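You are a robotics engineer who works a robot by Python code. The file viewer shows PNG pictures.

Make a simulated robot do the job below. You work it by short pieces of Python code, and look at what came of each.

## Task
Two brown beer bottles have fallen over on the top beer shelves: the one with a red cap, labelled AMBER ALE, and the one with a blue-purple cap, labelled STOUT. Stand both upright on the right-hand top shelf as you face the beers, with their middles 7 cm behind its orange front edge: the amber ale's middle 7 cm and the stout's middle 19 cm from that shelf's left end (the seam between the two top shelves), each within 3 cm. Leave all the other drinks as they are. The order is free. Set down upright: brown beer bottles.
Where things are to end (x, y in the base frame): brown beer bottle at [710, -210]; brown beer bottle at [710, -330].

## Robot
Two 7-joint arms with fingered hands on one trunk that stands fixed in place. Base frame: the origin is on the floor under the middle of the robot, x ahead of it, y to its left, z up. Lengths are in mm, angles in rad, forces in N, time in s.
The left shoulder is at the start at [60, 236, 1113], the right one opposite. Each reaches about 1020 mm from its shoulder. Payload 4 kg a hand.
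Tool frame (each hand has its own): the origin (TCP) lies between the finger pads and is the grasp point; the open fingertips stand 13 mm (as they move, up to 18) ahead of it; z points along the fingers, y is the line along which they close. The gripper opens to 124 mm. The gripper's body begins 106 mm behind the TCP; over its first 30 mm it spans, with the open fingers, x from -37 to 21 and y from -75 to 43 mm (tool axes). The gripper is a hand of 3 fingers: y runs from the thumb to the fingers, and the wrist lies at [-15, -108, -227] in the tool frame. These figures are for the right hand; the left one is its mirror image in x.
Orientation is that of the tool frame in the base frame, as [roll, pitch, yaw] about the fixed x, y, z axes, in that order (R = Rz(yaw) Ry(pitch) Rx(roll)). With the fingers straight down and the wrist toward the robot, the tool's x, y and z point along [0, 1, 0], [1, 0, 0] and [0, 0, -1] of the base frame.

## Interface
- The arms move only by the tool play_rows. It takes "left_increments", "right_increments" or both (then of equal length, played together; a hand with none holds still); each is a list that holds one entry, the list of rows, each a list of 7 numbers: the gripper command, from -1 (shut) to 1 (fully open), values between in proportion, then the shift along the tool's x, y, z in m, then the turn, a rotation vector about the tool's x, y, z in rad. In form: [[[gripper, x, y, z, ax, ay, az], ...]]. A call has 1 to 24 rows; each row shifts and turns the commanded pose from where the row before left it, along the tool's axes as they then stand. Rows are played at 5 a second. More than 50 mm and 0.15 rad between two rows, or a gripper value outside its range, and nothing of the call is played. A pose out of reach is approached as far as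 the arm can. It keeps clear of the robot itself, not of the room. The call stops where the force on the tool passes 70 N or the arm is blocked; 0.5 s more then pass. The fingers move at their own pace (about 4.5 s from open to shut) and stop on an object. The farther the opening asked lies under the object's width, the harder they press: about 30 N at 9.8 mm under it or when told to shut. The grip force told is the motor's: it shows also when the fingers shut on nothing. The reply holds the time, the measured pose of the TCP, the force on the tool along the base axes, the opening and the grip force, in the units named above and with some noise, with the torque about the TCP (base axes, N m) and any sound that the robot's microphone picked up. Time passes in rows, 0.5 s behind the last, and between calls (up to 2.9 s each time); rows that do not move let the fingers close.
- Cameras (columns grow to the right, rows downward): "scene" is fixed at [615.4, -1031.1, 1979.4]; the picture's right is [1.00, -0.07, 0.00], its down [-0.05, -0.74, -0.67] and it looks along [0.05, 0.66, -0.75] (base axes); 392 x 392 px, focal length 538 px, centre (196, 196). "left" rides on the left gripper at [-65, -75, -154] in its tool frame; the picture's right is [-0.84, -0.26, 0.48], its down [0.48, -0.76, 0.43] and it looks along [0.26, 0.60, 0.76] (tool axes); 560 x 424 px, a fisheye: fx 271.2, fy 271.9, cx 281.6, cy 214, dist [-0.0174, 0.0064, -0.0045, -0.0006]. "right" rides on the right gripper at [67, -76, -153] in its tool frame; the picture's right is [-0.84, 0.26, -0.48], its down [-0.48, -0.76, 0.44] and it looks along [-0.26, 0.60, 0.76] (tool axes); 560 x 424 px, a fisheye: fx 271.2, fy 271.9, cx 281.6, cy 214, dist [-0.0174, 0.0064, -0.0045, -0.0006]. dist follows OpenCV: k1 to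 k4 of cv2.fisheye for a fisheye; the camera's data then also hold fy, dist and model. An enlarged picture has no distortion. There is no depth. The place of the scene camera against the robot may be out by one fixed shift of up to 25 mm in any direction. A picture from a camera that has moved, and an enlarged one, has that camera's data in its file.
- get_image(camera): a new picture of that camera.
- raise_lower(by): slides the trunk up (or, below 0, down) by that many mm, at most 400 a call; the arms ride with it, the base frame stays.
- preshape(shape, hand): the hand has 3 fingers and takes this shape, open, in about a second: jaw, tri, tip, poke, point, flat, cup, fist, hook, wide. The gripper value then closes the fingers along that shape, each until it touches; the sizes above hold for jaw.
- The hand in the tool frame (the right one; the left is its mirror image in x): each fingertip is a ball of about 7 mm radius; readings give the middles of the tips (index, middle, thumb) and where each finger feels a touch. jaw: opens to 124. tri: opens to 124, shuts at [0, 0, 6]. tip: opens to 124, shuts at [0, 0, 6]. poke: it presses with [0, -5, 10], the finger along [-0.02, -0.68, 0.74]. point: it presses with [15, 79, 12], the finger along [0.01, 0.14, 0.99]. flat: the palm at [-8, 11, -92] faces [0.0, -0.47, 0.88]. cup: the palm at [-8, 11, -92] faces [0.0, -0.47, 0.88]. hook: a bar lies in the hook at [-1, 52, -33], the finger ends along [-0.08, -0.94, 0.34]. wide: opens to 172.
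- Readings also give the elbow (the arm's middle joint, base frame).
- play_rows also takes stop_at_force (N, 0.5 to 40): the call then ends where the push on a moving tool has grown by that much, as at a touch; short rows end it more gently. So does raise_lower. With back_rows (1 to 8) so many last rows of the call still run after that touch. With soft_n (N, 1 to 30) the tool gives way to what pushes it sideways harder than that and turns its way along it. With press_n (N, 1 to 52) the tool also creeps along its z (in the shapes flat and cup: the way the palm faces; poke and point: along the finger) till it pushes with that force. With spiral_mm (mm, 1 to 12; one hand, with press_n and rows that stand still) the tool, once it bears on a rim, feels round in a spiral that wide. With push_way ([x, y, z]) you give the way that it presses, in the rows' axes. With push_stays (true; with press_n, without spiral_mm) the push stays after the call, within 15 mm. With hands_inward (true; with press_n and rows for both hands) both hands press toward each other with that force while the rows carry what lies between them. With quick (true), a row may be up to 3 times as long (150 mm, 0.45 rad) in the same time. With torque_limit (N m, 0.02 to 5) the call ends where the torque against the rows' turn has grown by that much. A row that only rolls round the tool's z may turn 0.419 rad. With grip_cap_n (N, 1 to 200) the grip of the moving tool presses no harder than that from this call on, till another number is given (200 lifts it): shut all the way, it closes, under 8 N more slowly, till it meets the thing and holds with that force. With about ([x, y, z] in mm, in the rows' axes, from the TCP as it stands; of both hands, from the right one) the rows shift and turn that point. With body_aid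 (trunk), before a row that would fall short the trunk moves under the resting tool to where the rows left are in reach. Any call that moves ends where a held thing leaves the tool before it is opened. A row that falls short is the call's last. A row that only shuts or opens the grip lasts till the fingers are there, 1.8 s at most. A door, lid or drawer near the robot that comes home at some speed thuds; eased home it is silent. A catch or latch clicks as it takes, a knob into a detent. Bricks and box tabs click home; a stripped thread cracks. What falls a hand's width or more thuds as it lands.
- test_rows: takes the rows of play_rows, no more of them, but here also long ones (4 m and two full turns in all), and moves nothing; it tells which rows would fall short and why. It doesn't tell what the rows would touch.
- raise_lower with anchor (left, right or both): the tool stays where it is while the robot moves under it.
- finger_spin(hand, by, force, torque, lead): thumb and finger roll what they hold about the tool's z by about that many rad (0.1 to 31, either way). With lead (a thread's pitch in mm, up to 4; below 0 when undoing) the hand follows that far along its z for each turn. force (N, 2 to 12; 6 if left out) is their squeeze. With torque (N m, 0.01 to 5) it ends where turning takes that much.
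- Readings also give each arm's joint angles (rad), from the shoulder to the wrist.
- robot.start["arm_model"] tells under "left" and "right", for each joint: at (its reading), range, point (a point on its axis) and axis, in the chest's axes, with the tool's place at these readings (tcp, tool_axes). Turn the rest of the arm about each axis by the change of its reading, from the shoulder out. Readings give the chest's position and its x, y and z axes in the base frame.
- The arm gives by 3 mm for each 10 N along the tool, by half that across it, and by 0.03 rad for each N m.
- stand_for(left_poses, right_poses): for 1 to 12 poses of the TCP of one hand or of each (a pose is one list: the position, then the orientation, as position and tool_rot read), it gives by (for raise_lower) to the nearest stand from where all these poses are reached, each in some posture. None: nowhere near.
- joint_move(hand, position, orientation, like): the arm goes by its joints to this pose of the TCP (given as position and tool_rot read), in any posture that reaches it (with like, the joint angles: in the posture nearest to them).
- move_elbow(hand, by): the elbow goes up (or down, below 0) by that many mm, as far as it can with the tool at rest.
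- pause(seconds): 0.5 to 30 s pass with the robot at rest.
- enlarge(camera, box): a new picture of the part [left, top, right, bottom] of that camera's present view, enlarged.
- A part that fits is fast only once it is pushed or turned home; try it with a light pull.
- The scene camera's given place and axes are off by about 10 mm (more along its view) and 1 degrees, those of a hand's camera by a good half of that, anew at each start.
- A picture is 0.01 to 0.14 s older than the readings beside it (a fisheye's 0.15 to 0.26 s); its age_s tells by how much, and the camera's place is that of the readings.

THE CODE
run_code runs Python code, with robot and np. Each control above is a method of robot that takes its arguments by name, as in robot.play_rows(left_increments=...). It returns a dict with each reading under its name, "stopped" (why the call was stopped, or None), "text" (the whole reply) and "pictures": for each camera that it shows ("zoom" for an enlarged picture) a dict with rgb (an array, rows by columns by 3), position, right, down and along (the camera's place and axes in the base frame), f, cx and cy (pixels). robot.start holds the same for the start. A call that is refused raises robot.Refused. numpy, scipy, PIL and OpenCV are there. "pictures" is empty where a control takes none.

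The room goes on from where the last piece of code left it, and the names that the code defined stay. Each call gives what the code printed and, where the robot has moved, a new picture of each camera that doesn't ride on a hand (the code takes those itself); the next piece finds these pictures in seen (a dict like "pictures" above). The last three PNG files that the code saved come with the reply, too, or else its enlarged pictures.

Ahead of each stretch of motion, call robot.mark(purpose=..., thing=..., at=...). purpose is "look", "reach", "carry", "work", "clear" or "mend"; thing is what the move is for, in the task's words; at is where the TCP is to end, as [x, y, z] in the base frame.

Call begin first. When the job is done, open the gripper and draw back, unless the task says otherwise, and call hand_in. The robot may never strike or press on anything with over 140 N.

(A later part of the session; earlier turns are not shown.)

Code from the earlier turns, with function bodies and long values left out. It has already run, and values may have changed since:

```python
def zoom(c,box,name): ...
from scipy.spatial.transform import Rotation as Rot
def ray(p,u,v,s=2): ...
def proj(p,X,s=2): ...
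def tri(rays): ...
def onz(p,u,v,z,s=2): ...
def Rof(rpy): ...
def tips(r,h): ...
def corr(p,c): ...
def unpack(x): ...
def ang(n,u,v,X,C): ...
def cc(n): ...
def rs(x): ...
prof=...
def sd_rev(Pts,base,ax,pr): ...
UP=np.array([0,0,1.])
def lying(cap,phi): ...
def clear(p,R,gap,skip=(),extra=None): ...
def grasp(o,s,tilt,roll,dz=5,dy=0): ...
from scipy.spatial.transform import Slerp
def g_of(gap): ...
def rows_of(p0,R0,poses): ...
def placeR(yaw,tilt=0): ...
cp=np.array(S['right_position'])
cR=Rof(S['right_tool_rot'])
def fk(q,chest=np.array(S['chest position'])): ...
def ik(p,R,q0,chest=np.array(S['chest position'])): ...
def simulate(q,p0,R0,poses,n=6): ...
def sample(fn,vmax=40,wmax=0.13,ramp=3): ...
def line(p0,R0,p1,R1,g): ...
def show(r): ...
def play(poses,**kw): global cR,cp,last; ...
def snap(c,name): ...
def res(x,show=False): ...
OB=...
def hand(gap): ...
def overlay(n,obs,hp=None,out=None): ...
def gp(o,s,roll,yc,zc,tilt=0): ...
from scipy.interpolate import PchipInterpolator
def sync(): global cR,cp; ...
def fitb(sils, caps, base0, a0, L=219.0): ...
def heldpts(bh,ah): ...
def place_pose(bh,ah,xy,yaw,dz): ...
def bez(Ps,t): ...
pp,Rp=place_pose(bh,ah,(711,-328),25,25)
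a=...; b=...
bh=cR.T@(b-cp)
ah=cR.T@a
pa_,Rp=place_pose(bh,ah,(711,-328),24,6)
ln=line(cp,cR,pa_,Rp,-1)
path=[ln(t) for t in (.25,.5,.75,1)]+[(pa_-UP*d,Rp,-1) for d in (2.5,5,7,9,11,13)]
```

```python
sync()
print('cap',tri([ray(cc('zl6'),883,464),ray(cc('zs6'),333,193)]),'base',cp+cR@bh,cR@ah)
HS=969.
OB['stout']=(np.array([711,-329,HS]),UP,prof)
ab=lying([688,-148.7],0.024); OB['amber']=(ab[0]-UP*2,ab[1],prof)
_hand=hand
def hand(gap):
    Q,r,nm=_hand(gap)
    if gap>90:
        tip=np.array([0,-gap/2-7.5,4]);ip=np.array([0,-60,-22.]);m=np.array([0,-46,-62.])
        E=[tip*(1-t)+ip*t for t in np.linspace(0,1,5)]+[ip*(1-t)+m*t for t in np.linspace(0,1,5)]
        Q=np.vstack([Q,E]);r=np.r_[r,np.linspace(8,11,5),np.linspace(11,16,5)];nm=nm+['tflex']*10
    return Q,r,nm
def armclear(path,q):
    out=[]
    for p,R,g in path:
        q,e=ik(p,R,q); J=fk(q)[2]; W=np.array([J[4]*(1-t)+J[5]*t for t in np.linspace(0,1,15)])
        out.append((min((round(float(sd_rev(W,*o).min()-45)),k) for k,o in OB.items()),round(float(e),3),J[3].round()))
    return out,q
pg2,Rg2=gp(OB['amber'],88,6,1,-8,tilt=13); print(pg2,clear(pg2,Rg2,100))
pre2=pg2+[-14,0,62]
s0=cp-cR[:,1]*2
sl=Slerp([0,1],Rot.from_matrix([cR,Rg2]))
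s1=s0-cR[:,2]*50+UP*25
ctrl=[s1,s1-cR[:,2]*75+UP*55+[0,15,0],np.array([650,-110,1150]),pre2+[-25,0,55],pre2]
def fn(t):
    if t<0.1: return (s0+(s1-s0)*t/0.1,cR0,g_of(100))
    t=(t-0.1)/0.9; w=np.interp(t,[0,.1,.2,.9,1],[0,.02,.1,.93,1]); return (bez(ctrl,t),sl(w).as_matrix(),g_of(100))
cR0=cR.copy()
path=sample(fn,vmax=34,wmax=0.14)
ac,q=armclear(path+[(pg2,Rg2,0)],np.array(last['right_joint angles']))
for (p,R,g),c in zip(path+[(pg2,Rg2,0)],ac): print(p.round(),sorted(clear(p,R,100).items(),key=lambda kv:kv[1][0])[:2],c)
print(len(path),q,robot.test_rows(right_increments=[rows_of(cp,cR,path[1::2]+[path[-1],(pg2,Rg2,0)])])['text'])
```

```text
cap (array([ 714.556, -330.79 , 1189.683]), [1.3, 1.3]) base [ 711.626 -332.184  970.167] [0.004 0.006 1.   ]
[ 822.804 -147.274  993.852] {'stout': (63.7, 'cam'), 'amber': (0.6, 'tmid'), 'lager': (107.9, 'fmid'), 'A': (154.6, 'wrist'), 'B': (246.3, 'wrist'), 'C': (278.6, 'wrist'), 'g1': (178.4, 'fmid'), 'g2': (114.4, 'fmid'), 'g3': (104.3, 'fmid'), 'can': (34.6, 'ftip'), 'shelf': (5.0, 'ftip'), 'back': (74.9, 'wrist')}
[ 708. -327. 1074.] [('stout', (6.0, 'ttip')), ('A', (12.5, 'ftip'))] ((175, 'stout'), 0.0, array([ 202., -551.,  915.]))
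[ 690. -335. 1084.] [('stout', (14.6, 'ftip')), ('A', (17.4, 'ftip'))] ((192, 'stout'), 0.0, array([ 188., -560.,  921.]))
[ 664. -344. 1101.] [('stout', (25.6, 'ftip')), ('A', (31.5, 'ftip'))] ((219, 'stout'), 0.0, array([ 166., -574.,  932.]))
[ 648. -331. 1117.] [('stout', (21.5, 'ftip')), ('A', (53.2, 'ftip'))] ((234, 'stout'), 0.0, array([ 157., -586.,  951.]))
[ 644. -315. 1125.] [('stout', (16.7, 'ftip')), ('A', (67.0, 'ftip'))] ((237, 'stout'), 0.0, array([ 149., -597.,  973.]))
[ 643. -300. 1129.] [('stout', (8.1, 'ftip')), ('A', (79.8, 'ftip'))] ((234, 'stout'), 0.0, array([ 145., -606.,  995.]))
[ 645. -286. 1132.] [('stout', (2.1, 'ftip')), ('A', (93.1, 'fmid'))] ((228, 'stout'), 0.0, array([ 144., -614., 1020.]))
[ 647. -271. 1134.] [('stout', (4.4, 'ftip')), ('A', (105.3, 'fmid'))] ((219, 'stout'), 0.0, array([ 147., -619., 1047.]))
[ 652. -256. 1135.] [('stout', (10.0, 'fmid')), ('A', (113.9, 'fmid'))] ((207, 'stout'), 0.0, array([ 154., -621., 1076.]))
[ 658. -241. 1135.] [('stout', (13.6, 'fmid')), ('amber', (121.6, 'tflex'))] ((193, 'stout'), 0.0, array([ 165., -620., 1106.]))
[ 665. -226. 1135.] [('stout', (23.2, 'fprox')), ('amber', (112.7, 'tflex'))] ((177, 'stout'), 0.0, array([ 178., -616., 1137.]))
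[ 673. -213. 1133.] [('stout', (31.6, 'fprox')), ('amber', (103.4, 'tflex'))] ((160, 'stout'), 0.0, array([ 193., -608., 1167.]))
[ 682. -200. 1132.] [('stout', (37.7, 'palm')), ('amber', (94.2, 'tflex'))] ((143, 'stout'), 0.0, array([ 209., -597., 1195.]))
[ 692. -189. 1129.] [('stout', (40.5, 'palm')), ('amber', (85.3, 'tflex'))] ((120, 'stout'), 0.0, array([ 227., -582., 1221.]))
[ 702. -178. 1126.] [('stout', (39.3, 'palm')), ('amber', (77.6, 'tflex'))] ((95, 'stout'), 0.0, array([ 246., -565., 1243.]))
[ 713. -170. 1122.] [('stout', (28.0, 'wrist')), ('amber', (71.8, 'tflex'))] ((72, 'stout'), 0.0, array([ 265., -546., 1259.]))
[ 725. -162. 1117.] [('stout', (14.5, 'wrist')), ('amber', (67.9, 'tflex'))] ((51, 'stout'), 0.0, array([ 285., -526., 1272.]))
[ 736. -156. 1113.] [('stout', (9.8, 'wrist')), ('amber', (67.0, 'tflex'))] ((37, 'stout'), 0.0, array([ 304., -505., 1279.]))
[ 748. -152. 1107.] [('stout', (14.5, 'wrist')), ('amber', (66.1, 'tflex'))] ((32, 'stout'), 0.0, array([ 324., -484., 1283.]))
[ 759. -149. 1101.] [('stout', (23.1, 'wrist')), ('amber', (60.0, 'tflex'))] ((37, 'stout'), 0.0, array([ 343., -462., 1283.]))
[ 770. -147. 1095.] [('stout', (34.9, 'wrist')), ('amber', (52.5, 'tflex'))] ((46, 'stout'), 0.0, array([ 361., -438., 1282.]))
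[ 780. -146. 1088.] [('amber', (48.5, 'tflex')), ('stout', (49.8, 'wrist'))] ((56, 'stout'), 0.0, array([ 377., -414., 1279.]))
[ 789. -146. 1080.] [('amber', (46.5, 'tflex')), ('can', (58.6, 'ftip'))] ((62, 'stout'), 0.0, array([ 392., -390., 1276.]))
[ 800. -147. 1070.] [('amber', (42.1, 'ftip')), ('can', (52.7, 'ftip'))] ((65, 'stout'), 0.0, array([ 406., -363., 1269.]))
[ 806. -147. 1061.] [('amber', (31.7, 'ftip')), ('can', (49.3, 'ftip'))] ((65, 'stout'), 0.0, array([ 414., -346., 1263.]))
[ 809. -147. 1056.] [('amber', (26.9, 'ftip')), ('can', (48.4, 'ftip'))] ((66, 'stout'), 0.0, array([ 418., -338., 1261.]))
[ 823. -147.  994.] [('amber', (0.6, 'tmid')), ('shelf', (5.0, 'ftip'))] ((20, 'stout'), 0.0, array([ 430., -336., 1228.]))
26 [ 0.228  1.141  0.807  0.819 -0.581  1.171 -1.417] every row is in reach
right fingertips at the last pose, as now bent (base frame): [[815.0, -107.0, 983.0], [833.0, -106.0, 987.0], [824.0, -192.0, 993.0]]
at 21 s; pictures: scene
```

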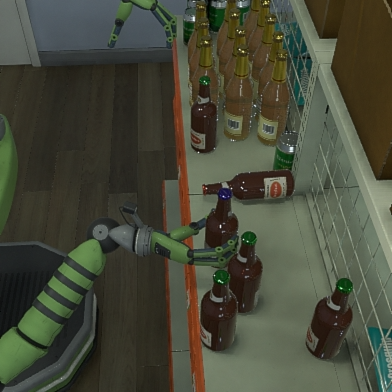

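```python
OB['stout']=(np.array([712,-331,HS]),UP,prof)
pg2,Rg2=gp(OB['amber'],88,9,4,-7,tilt=11); print(pg2,clear(pg2,Rg2,100))
pre2=pg2+[-12,0,62]
sl=Slerp([0,1],Rot.from_matrix([cR,Rg2]))
s1=s0-cR[:,2]*60+UP*22
ctrl=[s1,s1-cR[:,2]*125+UP*45+[0,40,0],np.array([600,-100,1140]),pre2+[-50,10,70],pre2]
def fn(t):
    if t<0.1: return (s0+(s1-s0)*t/0.1,cR0,g_of(100))
    t=(t-0.1)/0.9; w=float(PchipInterpolator([0,.1,.2,.6,.8,1],[0,.04,.16,.78,.96,1])(t)); return (bez(ctrl,t),sl(min(w,1)).as_matrix(),g_of(100))
path=sample(fn,vmax=34,wmax=0.14)
ac,q=armclear(path+[(pg2,Rg2,0)],np.array(last['right_joint angles']))
for (p,R,g),c in zip(path+[(pg2,Rg2,0)],ac): print(p.round(),sorted(clear(p,R,100).items(),key=lambda kv:kv[1][0])[:2],c)
print(len(path),q,robot.test_rows(right_increments=[rows_of(cp,cR,path[1::2]+[path[-1],(pg2,Rg2,0)])])['text'])
```

```text
[ 822.418 -150.5    995.339] {'stout': (74.3, 'cam'), 'amber': (3.8, 'tmid'), 'lager': (109.5, 'fmid'), 'A': (166.5, 'wrist'), 'B': (257.7, 'cam'), 'C': (286.4, 'wrist'), 'g1': (179.9, 'fmid'), 'g2': (115.5, 'fmid'), 'g3': (104.6, 'fmid'), 'can': (35.9, 'ftip'), 'shelf': (3.8, 'ftip'), 'back': (69.6, 'wrist')}
[ 708. -327. 1073.] [('stout', (8.3, 'ttip')), ('A', (12.5, 'ftip'))] ((176, 'stout'), 0.0, array([ 201., -551.,  915.]))
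[ 689. -335. 1081.] [('stout', (12.9, 'ftip')), ('A', (18.0, 'ftip'))] ((195, 'stout'), 0.0, array([ 185., -559.,  918.]))
[ 661. -348. 1093.] [('stout', (28.8, 'ftip')), ('A', (32.0, 'ftip'))] ((223, 'stout'), 0.0, array([ 160., -572.,  925.]))
[ 632. -342. 1106.] [('stout', (36.0, 'ftip')), ('A', (58.1, 'ftip'))] ((252, 'stout'), 0.0, array([ 134., -587.,  941.]))
[ 618. -329. 1113.] [('stout', (35.0, 'ftip')), ('A', (76.7, 'ftip'))] ((265, 'stout'), 0.0, array([ 115., -600.,  963.]))
[ 612. -319. 1117.] [('stout', (33.2, 'ftip')), ('A', (86.9, 'ftip'))] ((268, 'stout'), 0.0, array([ 102., -611.,  987.]))
[ 609. -307. 1120.] [('stout', (33.3, 'ftip')), ('A', (96.8, 'ftip'))] ((267, 'B'), 0.0, array([  95., -620., 1014.]))
[ 607. -295. 1123.] [('stout', (35.4, 'ftip')), ('A', (108.1, 'ftip'))] ((258, 'B'), 0.0, array([  92., -626., 1043.]))
[ 606. -284. 1125.] [('stout', (38.9, 'ftip')), ('A', (120.2, 'fmid'))] ((248, 'B'), 0.0, array([  94., -631., 1074.]))
[ 607. -272. 1126.] [('stout', (41.1, 'ftip')), ('A', (131.5, 'fmid'))] ((236, 'B'), 0.0, array([  99., -632., 1106.]))
[ 609. -261. 1128.] [('stout', (45.7, 'ftip')), ('shelf', (136.4, 'tflex'))] ((223, 'B'), 0.0, array([ 107., -631., 1138.]))
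[ 612. -250. 1129.] [('stout', (49.1, 'fmid')), ('shelf', (134.3, 'tflex'))] ((210, 'B'), 0.0, array([ 118., -626., 1170.]))
[ 616. -240. 1129.] [('stout', (54.4, 'fmid')), ('shelf', (132.0, 'tflex'))] ((199, 'B'), 0.0, array([ 131., -619., 1199.]))
[ 620. -229. 1130.] [('stout', (63.4, 'fprox')), ('shelf', (129.4, 'tflex'))] ((187, 'B'), 0.0, array([ 147., -608., 1227.]))
[ 625. -219. 1130.] [('stout', (70.8, 'fprox')), ('shelf', (126.9, 'tflex'))] ((173, 'B'), 0.0, array([ 163., -595., 1252.]))
[ 632. -209. 1130.] [('stout', (77.9, 'palm')), ('shelf', (124.6, 'tflex'))] ((161, 'B'), 0.0, array([ 181., -580., 1274.]))
[ 639. -200. 1129.] [('stout', (81.2, 'palm')), ('shelf', (122.9, 'tflex'))] ((143, 'stout'), 0.0, array([ 201., -564., 1292.]))
[ 647. -191. 1128.] [('stout', (80.9, 'wrist')), ('shelf', (121.9, 'tflex'))] ((125, 'stout'), 0.0, array([ 221., -546., 1307.]))
[ 656. -181. 1127.] [('stout', (71.5, 'wrist')), ('amber', (115.2, 'tflex'))] ((111, 'stout'), 0.0, array([ 242., -527., 1318.]))
[ 668. -172. 1125.] [('stout', (67.1, 'wrist')), ('amber', (107.9, 'tflex'))] ((101, 'stout'), 0.0, array([ 265., -507., 1324.]))
[ 681. -164. 1123.] [('stout', (68.2, 'wrist')), ('amber', (101.2, 'tflex'))] ((96, 'stout'), 0.0, array([ 289., -485., 1326.]))
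[ 696. -157. 1119.] [('stout', (75.0, 'wrist')), ('amber', (97.3, 'tflex'))] ((98, 'stout'), 0.0, array([ 313., -462., 1325.]))
[ 712. -151. 1115.] [('stout', (81.3, 'tflex')), ('lager', (91.8, 'ftip'))] ((105, 'stout'), 0.0, array([ 336., -437., 1321.]))
[ 731. -146. 1109.] [('amber', (82.3, 'ftip')), ('lager', (83.7, 'ftip'))] ((113, 'stout'), 0.0, array([ 360., -409., 1313.]))
[ 759. -144. 1097.] [('amber', (64.2, 'ftip')), ('lager', (83.8, 'fmid'))] ((108, 'stout'), 0.0, array([ 387., -375., 1297.]))
[ 787. -146. 1080.] [('amber', (43.7, 'ftip')), ('can', (68.7, 'ftip'))] ((93, 'stout'), 0.0, array([ 409., -345., 1275.]))
[ 804. -149. 1066.] [('amber', (29.9, 'ftip')), ('can', (53.9, 'ftip'))] ((80, 'stout'), 0.0, array([ 421., -327., 1259.]))
[ 810. -151. 1057.] [('amber', (23.0, 'ftip')), ('can', (47.6, 'ftip'))] ((72, 'stout'), 0.0, array([ 426., -320., 1251.]))
[ 822. -151.  995.] [('amber', (3.8, 'tmid')), ('shelf', (3.8, 'ftip'))] ((29, 'stout'), 0.0, array([ 436., -321., 1221.]))
28 [ 0.198  1.176  0.845  0.744 -0.671  1.256 -1.381] every row is in reach
right fingertips at the last pose, as now bent (base frame): [[814.0, -111.0, 983.0], [832.0, -110.0, 986.0], [824.0, -196.0, 997.0]]
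at 21 s; pictures: scene
```

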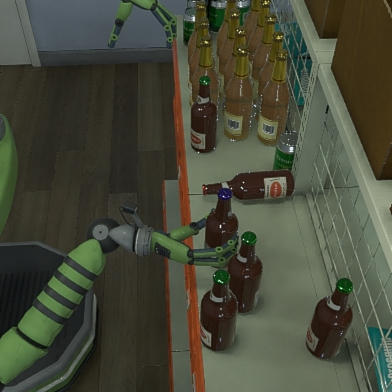

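```python
robot.mark(purpose='clear',thing='stout bottle',at=[float(v) for v in path[3][0]])
play([(cp.copy(),cR.copy(),g_of(100))]+path[:4])
if not last['stopped'] and last['right_finger_gap']>95 and 'right_touch' not in last:
    sync()
    robot.mark(purpose='reach',thing='amber ale bottle',at=[float(v) for v in pg2])
    rr=np.array(rows_of(cp,cR,path[4:5]))[0]
    if np.linalg.norm(rr[4:])>0.149: cR=path[3][1]
    play(path[4:])
    zoom('left',[355,65,475,185],'zl7'); zoom('right',[90,200,330,424],'zr7'); zoom('scene',[170,120,310,260],'zs7')
```

```text
stopped None
clock: 25.4
right_position: [630.8, -338.4, 1105.5]
right_tool_rot: [2.122, -1.494, 1.495]
right_contact_force: [-0.5, 0.2, 1.0]
right_moment: [0.0, 0.02, -0.02]
right_finger_gap: 100.8
right_gripper_force: 0.0
right_shape: jaw
right_fingertips: [[7.1, 57.1, 5.3], [-8.9, 56.5, 5.3], [-0.9, -57.7, 4.5]]
right_joint angles: [1.475, 1.684, 1.686, 2.443, 0.017, -1.119, -0.565]
right_elbow: [137.9, -590.0, 940.2]
right joints allow a turn about the tool's z of: [5.934, -1.222]
trunk travel left (down, up): [-476.0, 114.0]
chest position: [2.1, -0.3, 1112.2]
err [-1.269  3.395 -0.063] [-0.003  0.    -0.001]
stopped None
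clock: 31.0
right_position: [810.6, -150.7, 1057.8]
right_tool_rot: [-2.991, 0.189, -3.095]
right_contact_force: [0.3, -0.3, 0.1]
right_moment: [0.0, -0.01, 0.02]
right_finger_gap: 100.9
right_gripper_force: 0.1
right_shape: jaw
right_fingertips: [[7.1, 57.1, 5.3], [-8.9, 56.5, 5.3], [-0.9, -57.7, 4.5]]
right_joint angles: [0.169, 1.077, 0.826, 0.754, -0.607, 1.316, -1.349]
right_elbow: [421.5, -323.4, 1255.2]
right joints allow a turn about the tool's z of: [3.491, -0.175]
trunk travel left (down, up): [-476.0, 114.0]
chest position: [3.0, -0.1, 1111.8]
err [ 0.182 -0.2    0.461] [ 0.009  0.001 -0.006]
zl7 (560, 560, 3) {'position': array([ 480.4,   42.3, 1405.4]), 'right': array([-0.259, -0.837, -0.482]), 'down': array([-0.76 ,  0.485, -0.432]), 'along': array([ 0.596,  0.255, -0.762]), 'f': 752.9, 'cx': -210.1, 'cy': 617.1, 'age_s': 0.179}
zr7 (560, 560, 3) {'position': array([ 715.3, -206.4, 1204.7]), 'right': array([0.724, 0.361, 0.587]), 'down': array([ 0.571, -0.791, -0.218]), 'along': array([ 0.386,  0.493, -0.779]), 'f': 384.3, 'cx': 470.7, 'cy': 34.6, 'age_s': 0.187}
zs7 (392, 392, 3) {'position': array([  615.4, -1031.1,  1979.4]), 'right': array([ 0.998, -0.071,  0.   ]), 'down': array([-0.053, -0.744, -0.666]), 'along': array([ 0.047,  0.664, -0.746]), 'f': 1507.8, 'cx': 72.8, 'cy': 212.8, 'age_s': 0.02}
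at 31 s; pictures: scene, zl7.png, zr7.png, zs7.png
```

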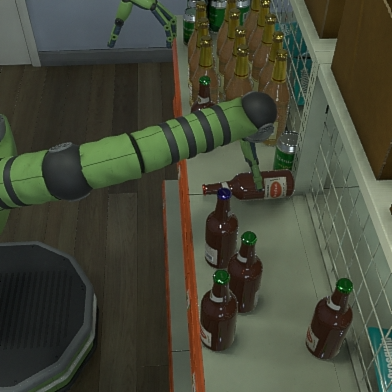

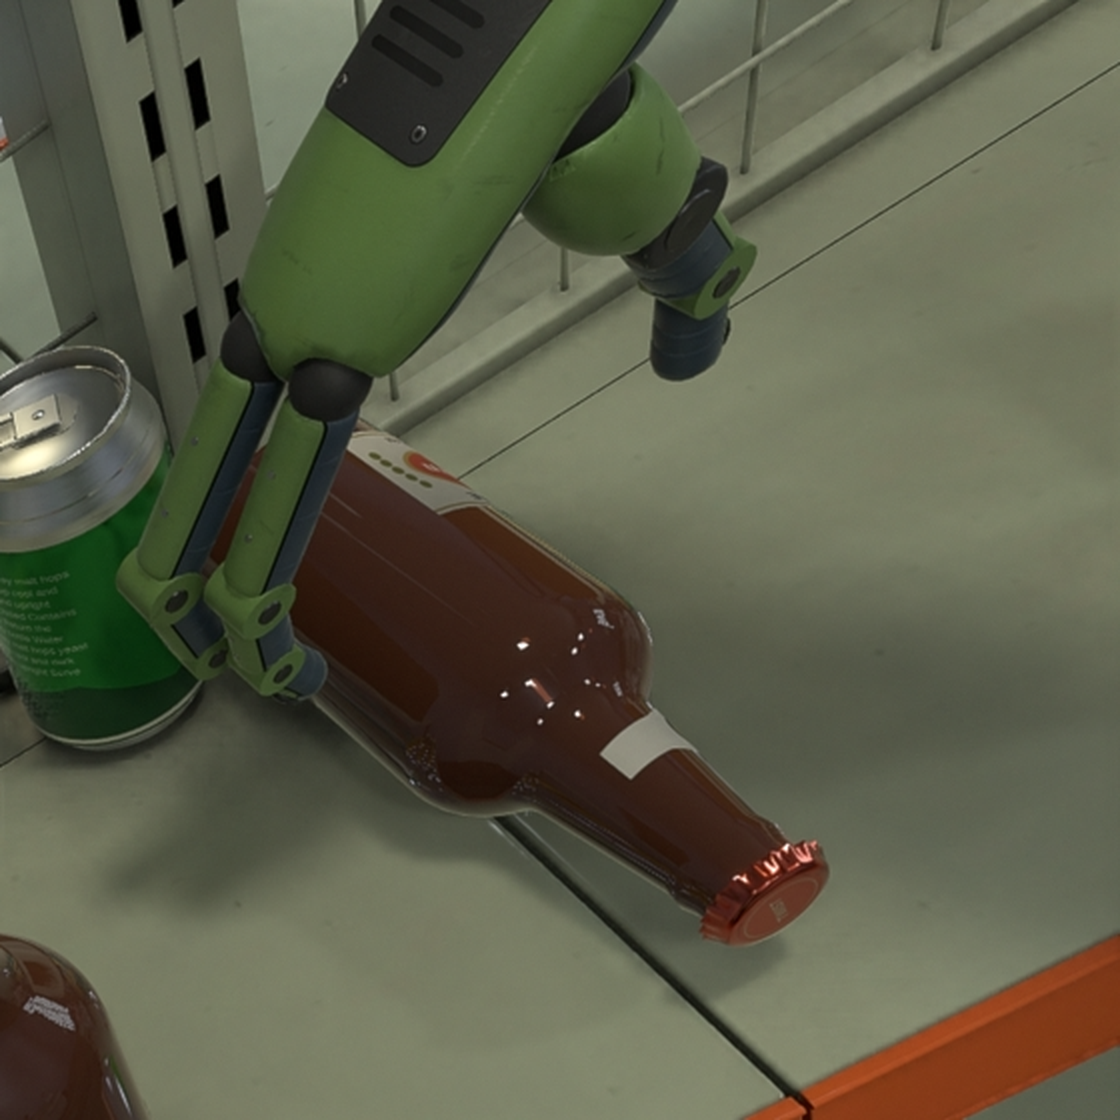

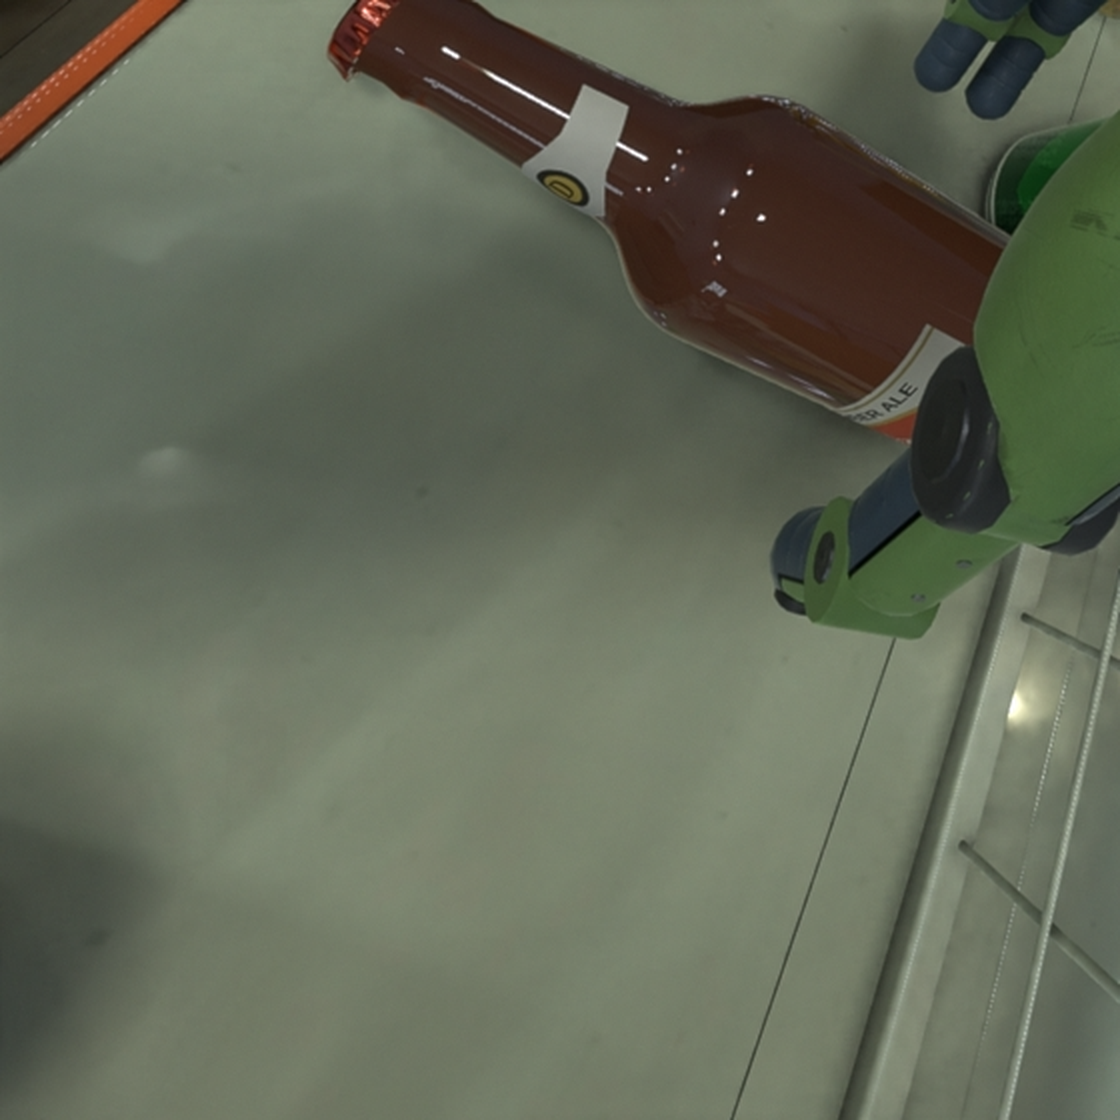

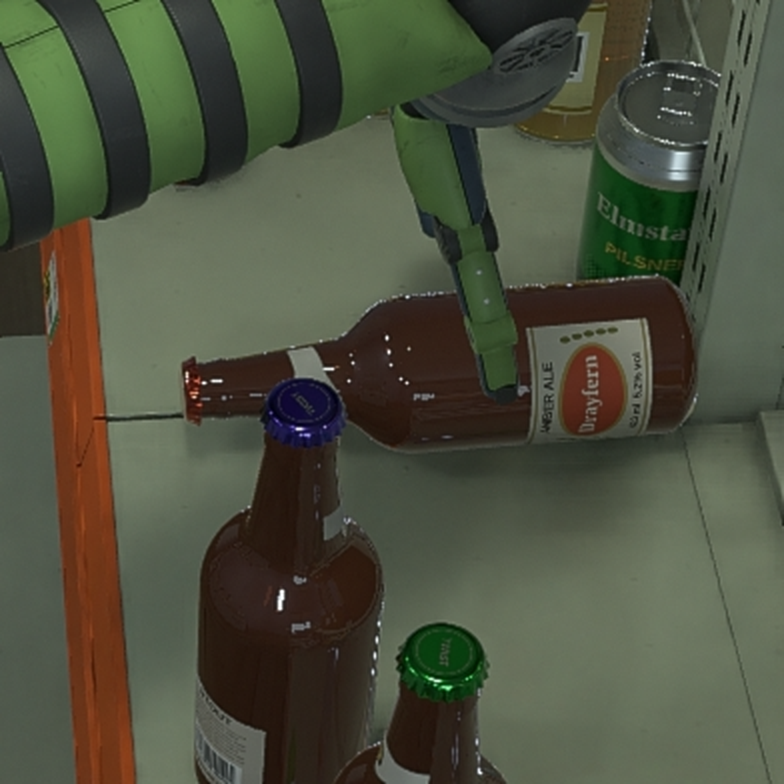

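```python
sync()
b,a=fitb([('zr7',850,138),('zr7',980,220),('zr7',700,352),('zr7',880,433),('zl7',500,505),('zl7',600,582),('zl7',340,728),('zl7',400,780),('zs7',420,292),('zs7',620,278),('zs7',430,449),('zs7',620,436)],[('zl7',778,909),('zs7',185,391)],OB['amber'][0],OB['amber'][1])
print(b,a,OB['amber'][:2])
dy=(b+a*88-(OB['amber'][0]+OB['amber'][1]*88)); print(dy)
if abs(dy[1])<5:
    pg2=pg2+[0,dy[1],0.5]
    ln=line(cp,cR,pg2,Rg2,g_of(100))
    robot.mark(purpose='reach',thing='amber ale bottle',at=[float(v) for v in pg2])
    play([ln(t) for t in (.1,.25,.42,.6,.76,.88,.95,1)],stop_at_force=7)
    if not last['stopped']:
        play([(cp,cR,-1),(cp,cR,-1)])
    zoom('left',[355,65,475,185],'zl8'); zoom('right',[120,130,380,390],'zr8')
```

```text
res [ 0.   0.5 -0.3 -0.6  1.1 -0.4  0.3 -0.2  0.3 -0.5 -0.4  0.7 -0.2  0.7 -0.4 -0.2 -0.5 -0.5]
[ 906.826 -142.138 1002.377] [-0.999 -0.033 -0.008] (array([ 908.936, -143.397, 1001.5  ]), array([-1.   , -0.024, -0.   ]))
[-2.085  0.476  0.2  ]
stopped None
clock: 34.1
right_position: [822.7, -150.2, 996.6]
right_tool_rot: [-2.983, 0.192, -3.087]
right_contact_force: [0.1, 0.1, 0.5]
right_moment: [0.03, 0.01, 0.01]
right_finger_gap: 100.9
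right_gripper_force: 0.1
right_shape: jaw
right_fingertips: [[7.1, 57.1, 5.3], [-8.9, 56.5, 5.3], [-0.9, -57.7, 4.5]]
right_joint angles: [0.187, 1.152, 0.796, 0.756, -0.618, 1.243, -1.393]
right_elbow: [432.9, -321.1, 1228.6]
right joints allow a turn about the tool's z of: [3.316, -0.175]
trunk travel left (down, up): [-476.0, 114.0]
chest position: [3.1, -0.1, 1111.8]
err [ 0.282 -0.175  0.761] [ 0.001 -0.002  0.   ]
stopped None
clock: 36.2
right_position: [823.7, -151.1, 997.7]
right_tool_rot: [-2.977, 0.19, -3.085]
right_contact_force: [-1.3, 0.4, 0.9]
right_mean force: [-0.33, 0.22, 0.24]
right_moment: [0.1, 0.01, 0.03]
right_finger_gap: 79.4
right_gripper_force: 29.5
right_shape: jaw
right_fingertips: [[8.9, 39.5, 5.7], [-8.7, 40.5, 4.7], [-0.4, -44.1, 8.6]]
right_touch: [[7.5, 36.2, 4.0], [-9.5, 37.0, 3.7], [2.4, -24.4, -21.5]]
right_joint angles: [0.182, 1.154, 0.794, 0.747, -0.621, 1.251, -1.395]
right_elbow: [433.7, -319.5, 1224.5]
right joints allow a turn about the tool's z of: [3.316, -0.175]
trunk travel left (down, up): [-476.0, 114.0]
chest position: [2.9, -0.1, 1111.8]
err [ 1.282 -1.075  1.861] [-0.005 -0.001  0.001]
zl8 (560, 560, 3) {'position': array([ 480.3,   42.2, 1405.5]), 'right': array([-0.259, -0.837, -0.482]), 'down': array([-0.76 ,  0.485, -0.432]), 'along': array([ 0.596,  0.255, -0.762]), 'f': 752.9, 'cx': -210.1, 'cy': 617.1, 'age_s': 0.172}
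zr8 (560, 560, 3) {'position': array([ 729.1, -205.5, 1145.2]), 'right': array([0.72 , 0.373, 0.585]), 'down': array([ 0.578, -0.789, -0.208]), 'along': array([ 0.384,  0.488, -0.784]), 'f': 433.6, 'cx': 362.9, 'cy': 162.7, 'age_s': 0.18}
at 36 s; pictures: scene, zl8.png, zr8.png
```

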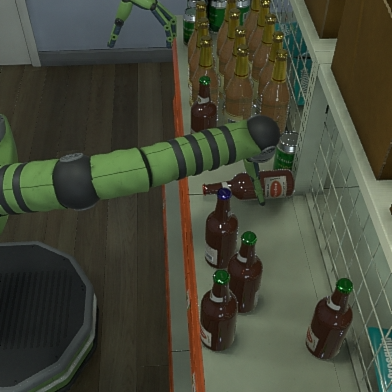

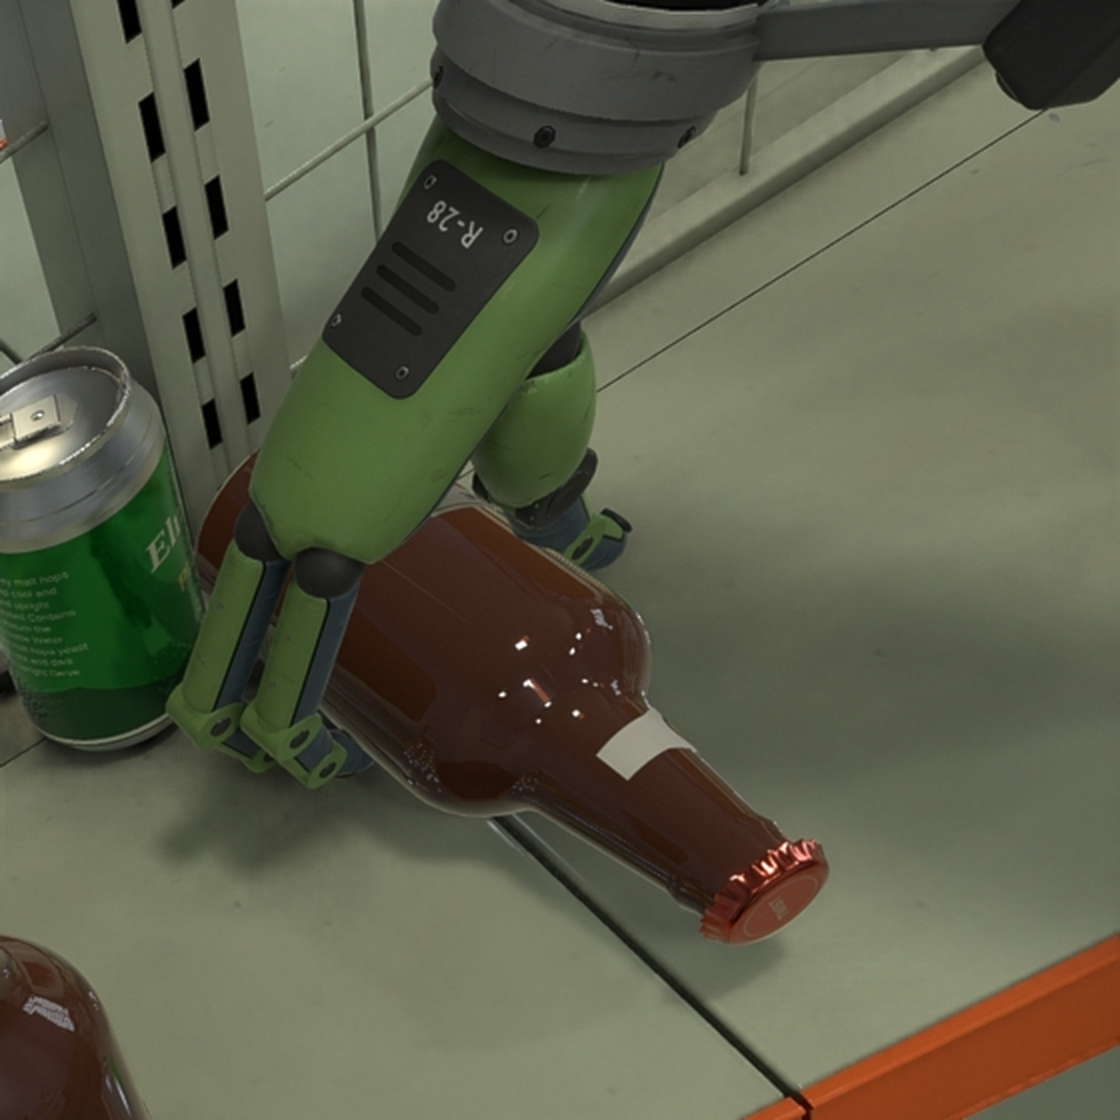

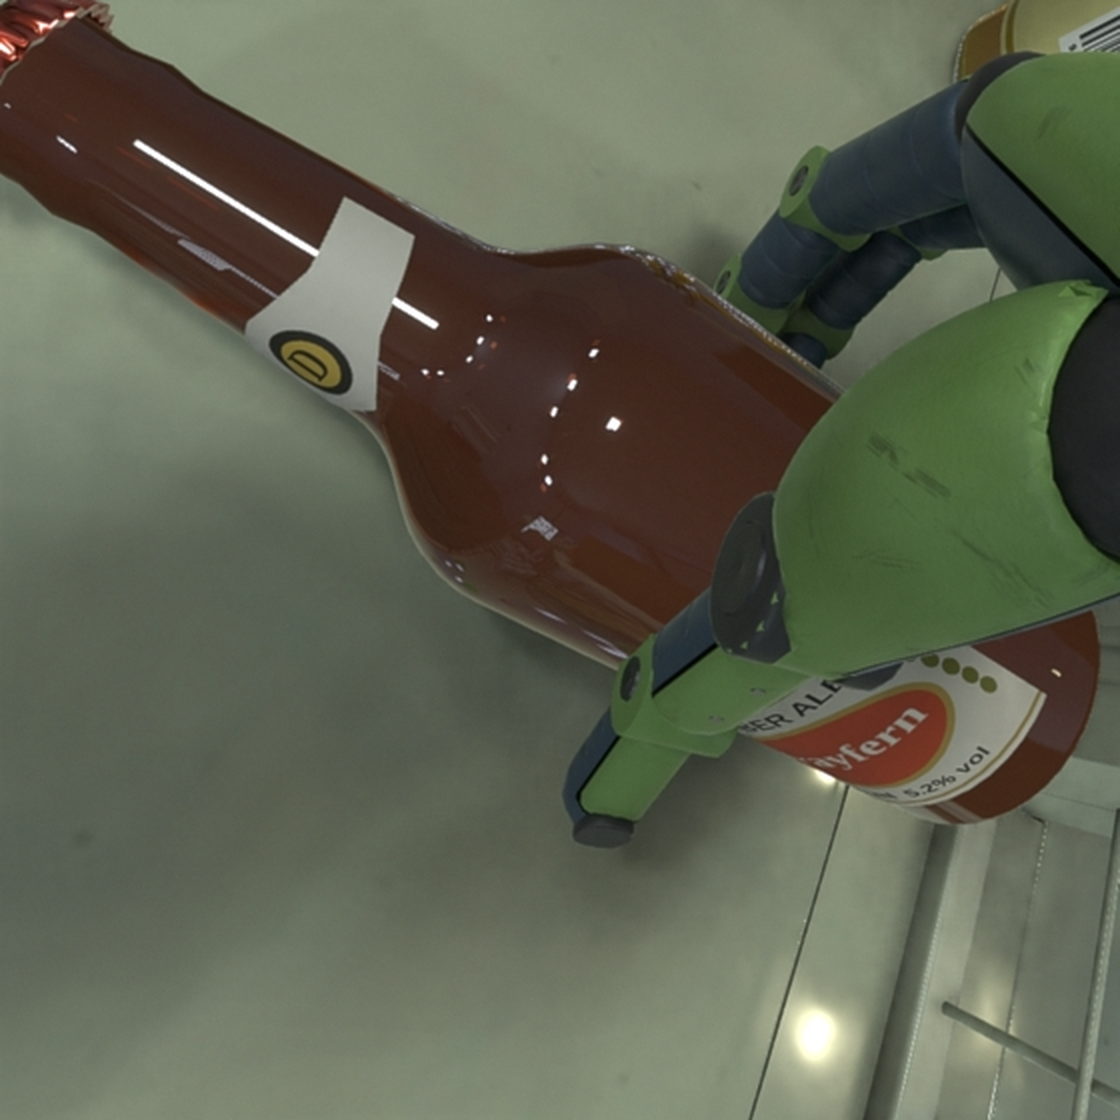

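```python
sync()
a=a*[1,1,0];a/=np.linalg.norm(a); b[2]=1001.8
bh=cR.T@(b-cp);ah=cR.T@a;print(bh,ah)
hp=heldpts(bh,ah)
pp,Rp=place_pose(bh,ah,(712,-207),8,22); print(pp)
sl=Slerp([0,1],Rot.from_matrix([cR,Rp])); print(np.degrees(Rot.from_matrix(Rp@cR.T).as_rotvec()))
cR0=cR.copy(); c0=cp.copy()
lift=[(c0+np.array(d,float),cR0,-1) for d in [(-2,-0.5,4),(-7,-1,14),(-16,-1,30)]]
ctrl=[lift[-1][0],c0+[-70,5,125],np.array([640,-110,1140]),pp+[-70,35,60],pp]
wf=PchipInterpolator([0,.15,.3,.8,1],[0,.015,.1,.92,1])
def fn(t): return (bez(ctrl,t),sl(float(np.clip(wf(t),0,1))).as_matrix(),-1)
path=lift+sample(fn,vmax=30,wmax=0.138,ramp=1.5)
ac,q=armclear(path,np.array(last['right_joint angles']))
for (p,R,g),c in zip(path,ac): print(p.round(),sorted(clear(p,R,80,skip=('amber',),extra=hp).items(),key=lambda kv:kv[1][0])[:3],c)
print(len(path),q,robot.test_rows(right_increments=[rows_of(cp,cR,path[1::2]+[path[-1],(pp-UP*25,Rp,-1),(pp-Rp[:,2]*120,Rp,-1)])])['text'])
```

```text
[-82.772   6.113  10.889] [ 0.982 -0.008 -0.19 ]
[ 716.24  -200.872 1074.376]
[-125.709   -0.641  125.662]
[ 822. -152. 1002.] [('can', (-0.9, 'held')), ('shelf', (2.7, 'held')), ('back', (9.1, 'held'))] ((35, 'stout'), 0.0, array([ 434., -318., 1228.]))
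[ 817. -152. 1012.] [('can', (0.0, 'held')), ('shelf', (12.7, 'held')), ('back', (14.1, 'held'))] ((41, 'stout'), 0.0, array([ 431., -323., 1236.]))
[ 808. -152. 1028.] [('can', (2.6, 'held')), ('back', (23.1, 'held')), ('shelf', (28.7, 'held'))] ((54, 'stout'), 0.0, array([ 424., -331., 1250.]))
[ 797. -151. 1044.] [('can', (6.8, 'held')), ('back', (33.6, 'held')), ('shelf', (45.3, 'held'))] ((69, 'stout'), 0.0, array([ 417., -338., 1263.]))
[ 778. -147. 1067.] [('can', (18.9, 'held')), ('back', (52.2, 'held')), ('shelf', (67.7, 'held'))] ((94, 'stout'), 0.0, array([ 405., -346., 1284.]))
[ 756. -144. 1086.] [('can', (38.4, 'held')), ('back', (73.2, 'held')), ('lager', (76.9, 'fmid'))] ((122, 'stout'), 0.0, array([ 393., -350., 1305.]))
[ 737. -141. 1100.] [('can', (60.3, 'held')), ('lager', (71.1, 'fmid')), ('back', (91.0, 'held'))] ((150, 'stout'), 0.0, array([ 386., -342., 1320.]))
[ 723. -139. 1108.] [('lager', (67.8, 'fmid')), ('can', (76.6, 'held')), ('shelf', (104.0, 'held'))] ((172, 'stout'), 0.0, array([ 381., -333., 1331.]))
[ 713. -139. 1113.] [('lager', (68.6, 'fmid')), ('can', (85.3, 'held')), ('shelf', (105.7, 'held'))] ((189, 'lager'), 0.0, array([ 379., -323., 1339.]))
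[ 707. -139. 1116.] [('lager', (72.3, 'fmid')), ('can', (89.9, 'held')), ('shelf', (105.5, 'held'))] ((176, 'lager'), 0.0, array([ 378., -313., 1344.]))
[ 701. -139. 1118.] [('lager', (76.8, 'held')), ('can', (94.5, 'held')), ('shelf', (103.1, 'held'))] ((163, 'lager'), 0.0, array([ 376., -304., 1349.]))
[ 696. -139. 1120.] [('lager', (68.9, 'held')), ('can', (99.5, 'held')), ('shelf', (100.1, 'held'))] ((151, 'lager'), 0.0, array([ 374., -296., 1354.]))
[ 692. -140. 1121.] [('lager', (64.1, 'held')), ('shelf', (96.7, 'held')), ('can', (105.0, 'held'))] ((139, 'lager'), 0.0, array([ 372., -290., 1359.]))
[ 688. -141. 1122.] [('lager', (61.6, 'held')), ('shelf', (92.9, 'held')), ('can', (110.9, 'held'))] ((129, 'lager'), 0.0, array([ 369., -285., 1363.]))
[ 685. -142. 1123.] [('lager', (61.1, 'held')), ('shelf', (89.1, 'held')), ('stout', (112.5, 'held'))] ((121, 'lager'), 0.0, array([ 366., -280., 1368.]))
[ 682. -143. 1124.] [('lager', (61.9, 'held')), ('shelf', (84.4, 'held')), ('stout', (111.0, 'held'))] ((115, 'lager'), 0.0, array([ 363., -277., 1372.]))
[ 679. -144. 1124.] [('lager', (64.4, 'held')), ('shelf', (79.9, 'held')), ('stout', (109.1, 'held'))] ((111, 'lager'), 0.0, array([ 359., -275., 1377.]))
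[ 677. -145. 1124.] [('lager', (67.7, 'held')), ('shelf', (75.7, 'held')), ('stout', (105.1, 'held'))] ((112, 'lager'), 0.0, array([ 355., -274., 1381.]))
[ 675. -147. 1124.] [('lager', (71.7, 'held')), ('shelf', (71.8, 'held')), ('stout', (102.3, 'held'))] ((116, 'lager'), 0.0, array([ 351., -274., 1386.]))
[ 673. -149. 1124.] [('shelf', (68.4, 'held')), ('lager', (77.5, 'held')), ('stout', (101.6, 'held'))] ((123, 'lager'), 0.0, array([ 347., -275., 1390.]))
[ 672. -151. 1123.] [('shelf', (65.4, 'held')), ('lager', (83.4, 'held')), ('stout', (102.3, 'held'))] ((133, 'lager'), 0.0, array([ 343., -276., 1394.]))
[ 671. -153. 1122.] [('shelf', (62.6, 'held')), ('lager', (90.9, 'held')), ('stout', (105.1, 'held'))] ((146, 'lager'), 0.0, array([ 338., -279., 1398.]))
[ 671. -156. 1121.] [('shelf', (60.2, 'held')), ('stout', (99.6, 'ftip')), ('lager', (99.7, 'held'))] ((160, 'lager'), 0.0, array([ 334., -282., 1402.]))
[ 671. -159. 1119.] [('shelf', (58.2, 'held')), ('stout', (93.2, 'ftip')), ('lager', (108.8, 'held'))] ((175, 'lager'), 0.0, array([ 330., -286., 1405.]))
[ 672. -163. 1117.] [('shelf', (56.3, 'held')), ('stout', (85.0, 'ftip')), ('lager', (119.5, 'held'))] ((186, 'lager'), 0.0, array([ 325., -292., 1408.]))
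[ 675. -169. 1112.] [('shelf', (53.5, 'held')), ('stout', (74.1, 'ftip')), ('lager', (123.3, 'ttip'))] ((196, 'lager'), 0.0, array([ 322., -299., 1410.]))
[ 685. -180. 1102.] [('shelf', (46.3, 'held')), ('stout', (56.7, 'ftip')), ('lager', (129.9, 'ttip'))] ((203, 'lager'), 0.0, array([ 322., -308., 1407.]))
[ 702. -193. 1086.] [('shelf', (33.1, 'held')), ('stout', (36.0, 'fmid')), ('lager', (141.7, 'ttip'))] ((201, 'amber'), 0.0, array([ 329., -318., 1398.]))
[ 716. -201. 1074.] [('shelf', (22.0, 'held')), ('stout', (24.6, 'fmid')), ('A', (140.2, 'fmid'))] ((183, 'amber'), 0.0, array([ 338., -321., 1389.]))
29 [-0.011  0.673  0.257  2.162 -2.402  1.458 -2.318] every row is in reach
right fingertips at the last pose, as now bent (base frame): [[611.0, -257.0, 1102.0], [608.0, -258.0, 1085.0], [600.0, -173.0, 1093.0]]
at 36 s; pictures: scene
```

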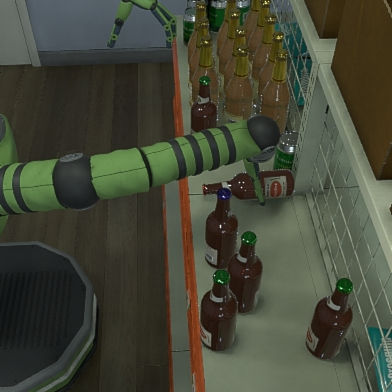

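```python
pp,Rp=place_pose(bh,ah,(712,-207),12,22); print(pp)
rv=Rot.from_matrix(Rp@cR.T).as_rotvec()
if rv[0]<0: rv=rv*(1-2*np.pi/np.linalg.norm(rv))
print(np.degrees(rv))
lift=[(c0+np.array(d,float),cR0,-1) for d in [(-2,-2,4),(-7,-5,14),(-17,-7,30)]]
ctrl=[lift[-1][0],c0+[-80,-5,125],np.array([615,-110,1140]),pp+[-90,35,55],pp]
def fn(t): return (bez(ctrl,t),Rot.from_rotvec(rv*float(np.clip(wf(t),0,1))).as_matrix()@cR0,-1)
path=lift+sample(fn,vmax=26,wmax=0.138,ramp=2)
ac,q=armclear(path,np.array(last['right_joint angles']))
for (p,R,g),c in zip(path,ac): print(p.round(),sorted(clear(p,R,80,skip=('amber',),extra=hp).items(),key=lambda kv:kv[1][0])[:3],c)
print(len(path),q,robot.test_rows(right_increments=[rows_of(cp,cR,path[1::2]+[path[-1],(pp-UP*25,Rp,-1),(pp-Rp[:,2]*120,Rp,-1)])])['text'])
```

```text
[ 715.802 -200.591 1074.376]
[ 126.773    5.074 -126.871]
[ 822. -153. 1002.] [('can', (0.6, 'held')), ('shelf', (2.7, 'held')), ('back', (9.1, 'held'))] ((34, 'stout'), 0.0, array([ 434., -319., 1228.]))
[ 817. -156. 1012.] [('can', (4.0, 'held')), ('shelf', (12.7, 'held')), ('back', (14.1, 'held'))] ((39, 'stout'), 0.0, array([ 430., -326., 1236.]))
[ 807. -158. 1028.] [('can', (8.5, 'held')), ('back', (24.1, 'held')), ('shelf', (28.7, 'held'))] ((51, 'stout'), 0.0, array([ 422., -336., 1250.]))
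[ 799. -158. 1038.] [('can', (11.4, 'held')), ('back', (31.5, 'held')), ('shelf', (39.0, 'held'))] ((60, 'stout'), 0.0, array([ 417., -342., 1260.]))
[ 783. -156. 1057.] [('can', (20.8, 'held')), ('back', (48.3, 'held')), ('shelf', (58.0, 'held'))] ((77, 'stout'), 0.0, array([ 404., -356., 1278.]))
[ 764. -153. 1074.] [('can', (34.1, 'held')), ('back', (67.5, 'held')), ('shelf', (74.8, 'held'))] ((94, 'stout'), 0.0, array([ 389., -371., 1296.]))
[ 744. -150. 1088.] [('can', (50.6, 'held')), ('back', (86.0, 'held')), ('lager', (87.1, 'fmid'))] ((105, 'stout'), 0.0, array([ 371., -390., 1313.]))
[ 724. -147. 1100.] [('can', (69.6, 'held')), ('lager', (87.3, 'ftip')), ('stout', (92.7, 'wrist'))] ((107, 'stout'), 0.0, array([ 347., -414., 1328.]))
[ 709. -145. 1108.] [('can', (84.8, 'held')), ('stout', (88.2, 'wrist')), ('lager', (88.9, 'ftip'))] ((104, 'stout'), 0.0, array([ 325., -434., 1338.]))
[ 699. -144. 1112.] [('stout', (83.3, 'wrist')), ('lager', (93.2, 'ftip')), ('can', (96.3, 'held'))] ((101, 'stout'), 0.0, array([ 306., -451., 1344.]))
[ 691. -143. 1115.] [('stout', (80.0, 'wrist')), ('lager', (98.8, 'ftip')), ('can', (106.5, 'held'))] ((99, 'stout'), 0.0, array([ 289., -466., 1347.]))
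[ 685. -143. 1117.] [('stout', (79.2, 'wrist')), ('lager', (103.5, 'ftip')), ('shelf', (108.9, 'held'))] ((101, 'stout'), 0.0, array([ 273., -479., 1348.]))
[ 680. -143. 1119.] [('stout', (81.3, 'wrist')), ('lager', (105.4, 'held')), ('shelf', (106.8, 'held'))] ((107, 'stout'), 0.0, array([ 259., -492., 1346.]))
[ 675. -143. 1120.] [('stout', (79.5, 'held')), ('shelf', (104.2, 'held')), ('lager', (106.2, 'held'))] ((115, 'stout'), 0.0, array([ 247., -505., 1342.]))
[ 671. -144. 1121.] [('stout', (74.7, 'held')), ('shelf', (101.0, 'held')), ('lager', (107.9, 'held'))] ((127, 'stout'), 0.0, array([ 236., -517., 1336.]))
[ 668. -144. 1122.] [('stout', (72.0, 'held')), ('shelf', (96.8, 'held')), ('lager', (108.8, 'held'))] ((141, 'stout'), 0.0, array([ 228., -529., 1327.]))
[ 665. -145. 1122.] [('stout', (69.6, 'held')), ('shelf', (92.5, 'held')), ('lager', (110.9, 'held'))] ((156, 'stout'), 0.0, array([ 223., -539., 1316.]))
[ 662. -146. 1123.] [('stout', (68.4, 'held')), ('shelf', (88.1, 'held')), ('lager', (113.6, 'held'))] ((173, 'stout'), 0.0, array([ 220., -549., 1303.]))
[ 660. -147. 1123.] [('stout', (67.9, 'held')), ('shelf', (83.8, 'held')), ('lager', (115.2, 'held'))] ((189, 'stout'), 0.0, array([ 221., -556., 1289.]))
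[ 658. -148. 1123.] [('stout', (67.1, 'held')), ('shelf', (79.7, 'held')), ('lager', (115.3, 'held'))] ((200, 'stout'), 0.0, array([ 225., -562., 1274.]))
[ 656. -150. 1122.] [('stout', (67.8, 'held')), ('shelf', (75.7, 'held')), ('lager', (117.5, 'held'))] ((212, 'stout'), 0.0, array([ 233., -565., 1258.]))
[ 655. -151. 1122.] [('stout', (69.1, 'held')), ('shelf', (71.7, 'held')), ('lager', (121.7, 'held'))] ((224, 'stout'), 0.0, array([ 245., -566., 1241.]))
[ 654. -153. 1121.] [('shelf', (68.0, 'held')), ('stout', (71.3, 'held')), ('lager', (128.1, 'held'))] ((236, 'stout'), 0.0, array([ 259., -563., 1224.]))
[ 654. -156. 1119.] [('shelf', (64.6, 'held')), ('stout', (73.3, 'held')), ('lager', (134.8, 'held'))] ((246, 'stout'), 0.0, array([ 276., -558., 1206.]))
[ 655. -158. 1118.] [('shelf', (61.6, 'held')), ('stout', (76.3, 'held')), ('lager', (134.8, 'ttip'))] ((251, 'stout'), 0.0, array([ 295., -550., 1189.]))
[ 656. -162. 1115.] [('shelf', (58.8, 'held')), ('stout', (79.1, 'fmid')), ('lager', (132.3, 'ttip'))] ((249, 'stout'), 0.0, array([ 314., -539., 1171.]))
[ 660. -166. 1112.] [('shelf', (55.6, 'held')), ('stout', (72.4, 'fmid')), ('lager', (131.0, 'ttip'))] ((243, 'stout'), 0.0, array([ 331., -526., 1153.]))
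[ 669. -175. 1105.] [('shelf', (49.4, 'held')), ('stout', (60.2, 'fmid')), ('lager', (132.6, 'ttip'))] ((231, 'stout'), 0.0, array([ 345., -514., 1133.]))
[ 686. -187. 1093.] [('shelf', (39.3, 'held')), ('stout', (44.1, 'fmid')), ('lager', (137.9, 'ttip'))] ((214, 'stout'), 0.0, array([ 356., -504., 1113.]))
[ 706. -196. 1081.] [('shelf', (28.0, 'held')), ('stout', (29.1, 'fmid')), ('A', (144.8, 'fmid'))] ((199, 'amber'), 0.0, array([ 360., -499., 1099.]))
[ 716. -201. 1074.] [('stout', (21.9, 'fmid')), ('shelf', (22.0, 'held')), ('A', (137.6, 'fmid'))] ((187, 'amber'), 0.0, array([ 360., -498., 1095.]))
31 [ 0.801  1.365  1.327  2.19   0.115 -1.815 -0.098] every row is in reach
right fingertips at the last pose, as now bent (base frame): [[614.0, -263.0, 1102.0], [611.0, -265.0, 1085.0], [598.0, -181.0, 1093.0]]
at 36 s; pictures: scene
```

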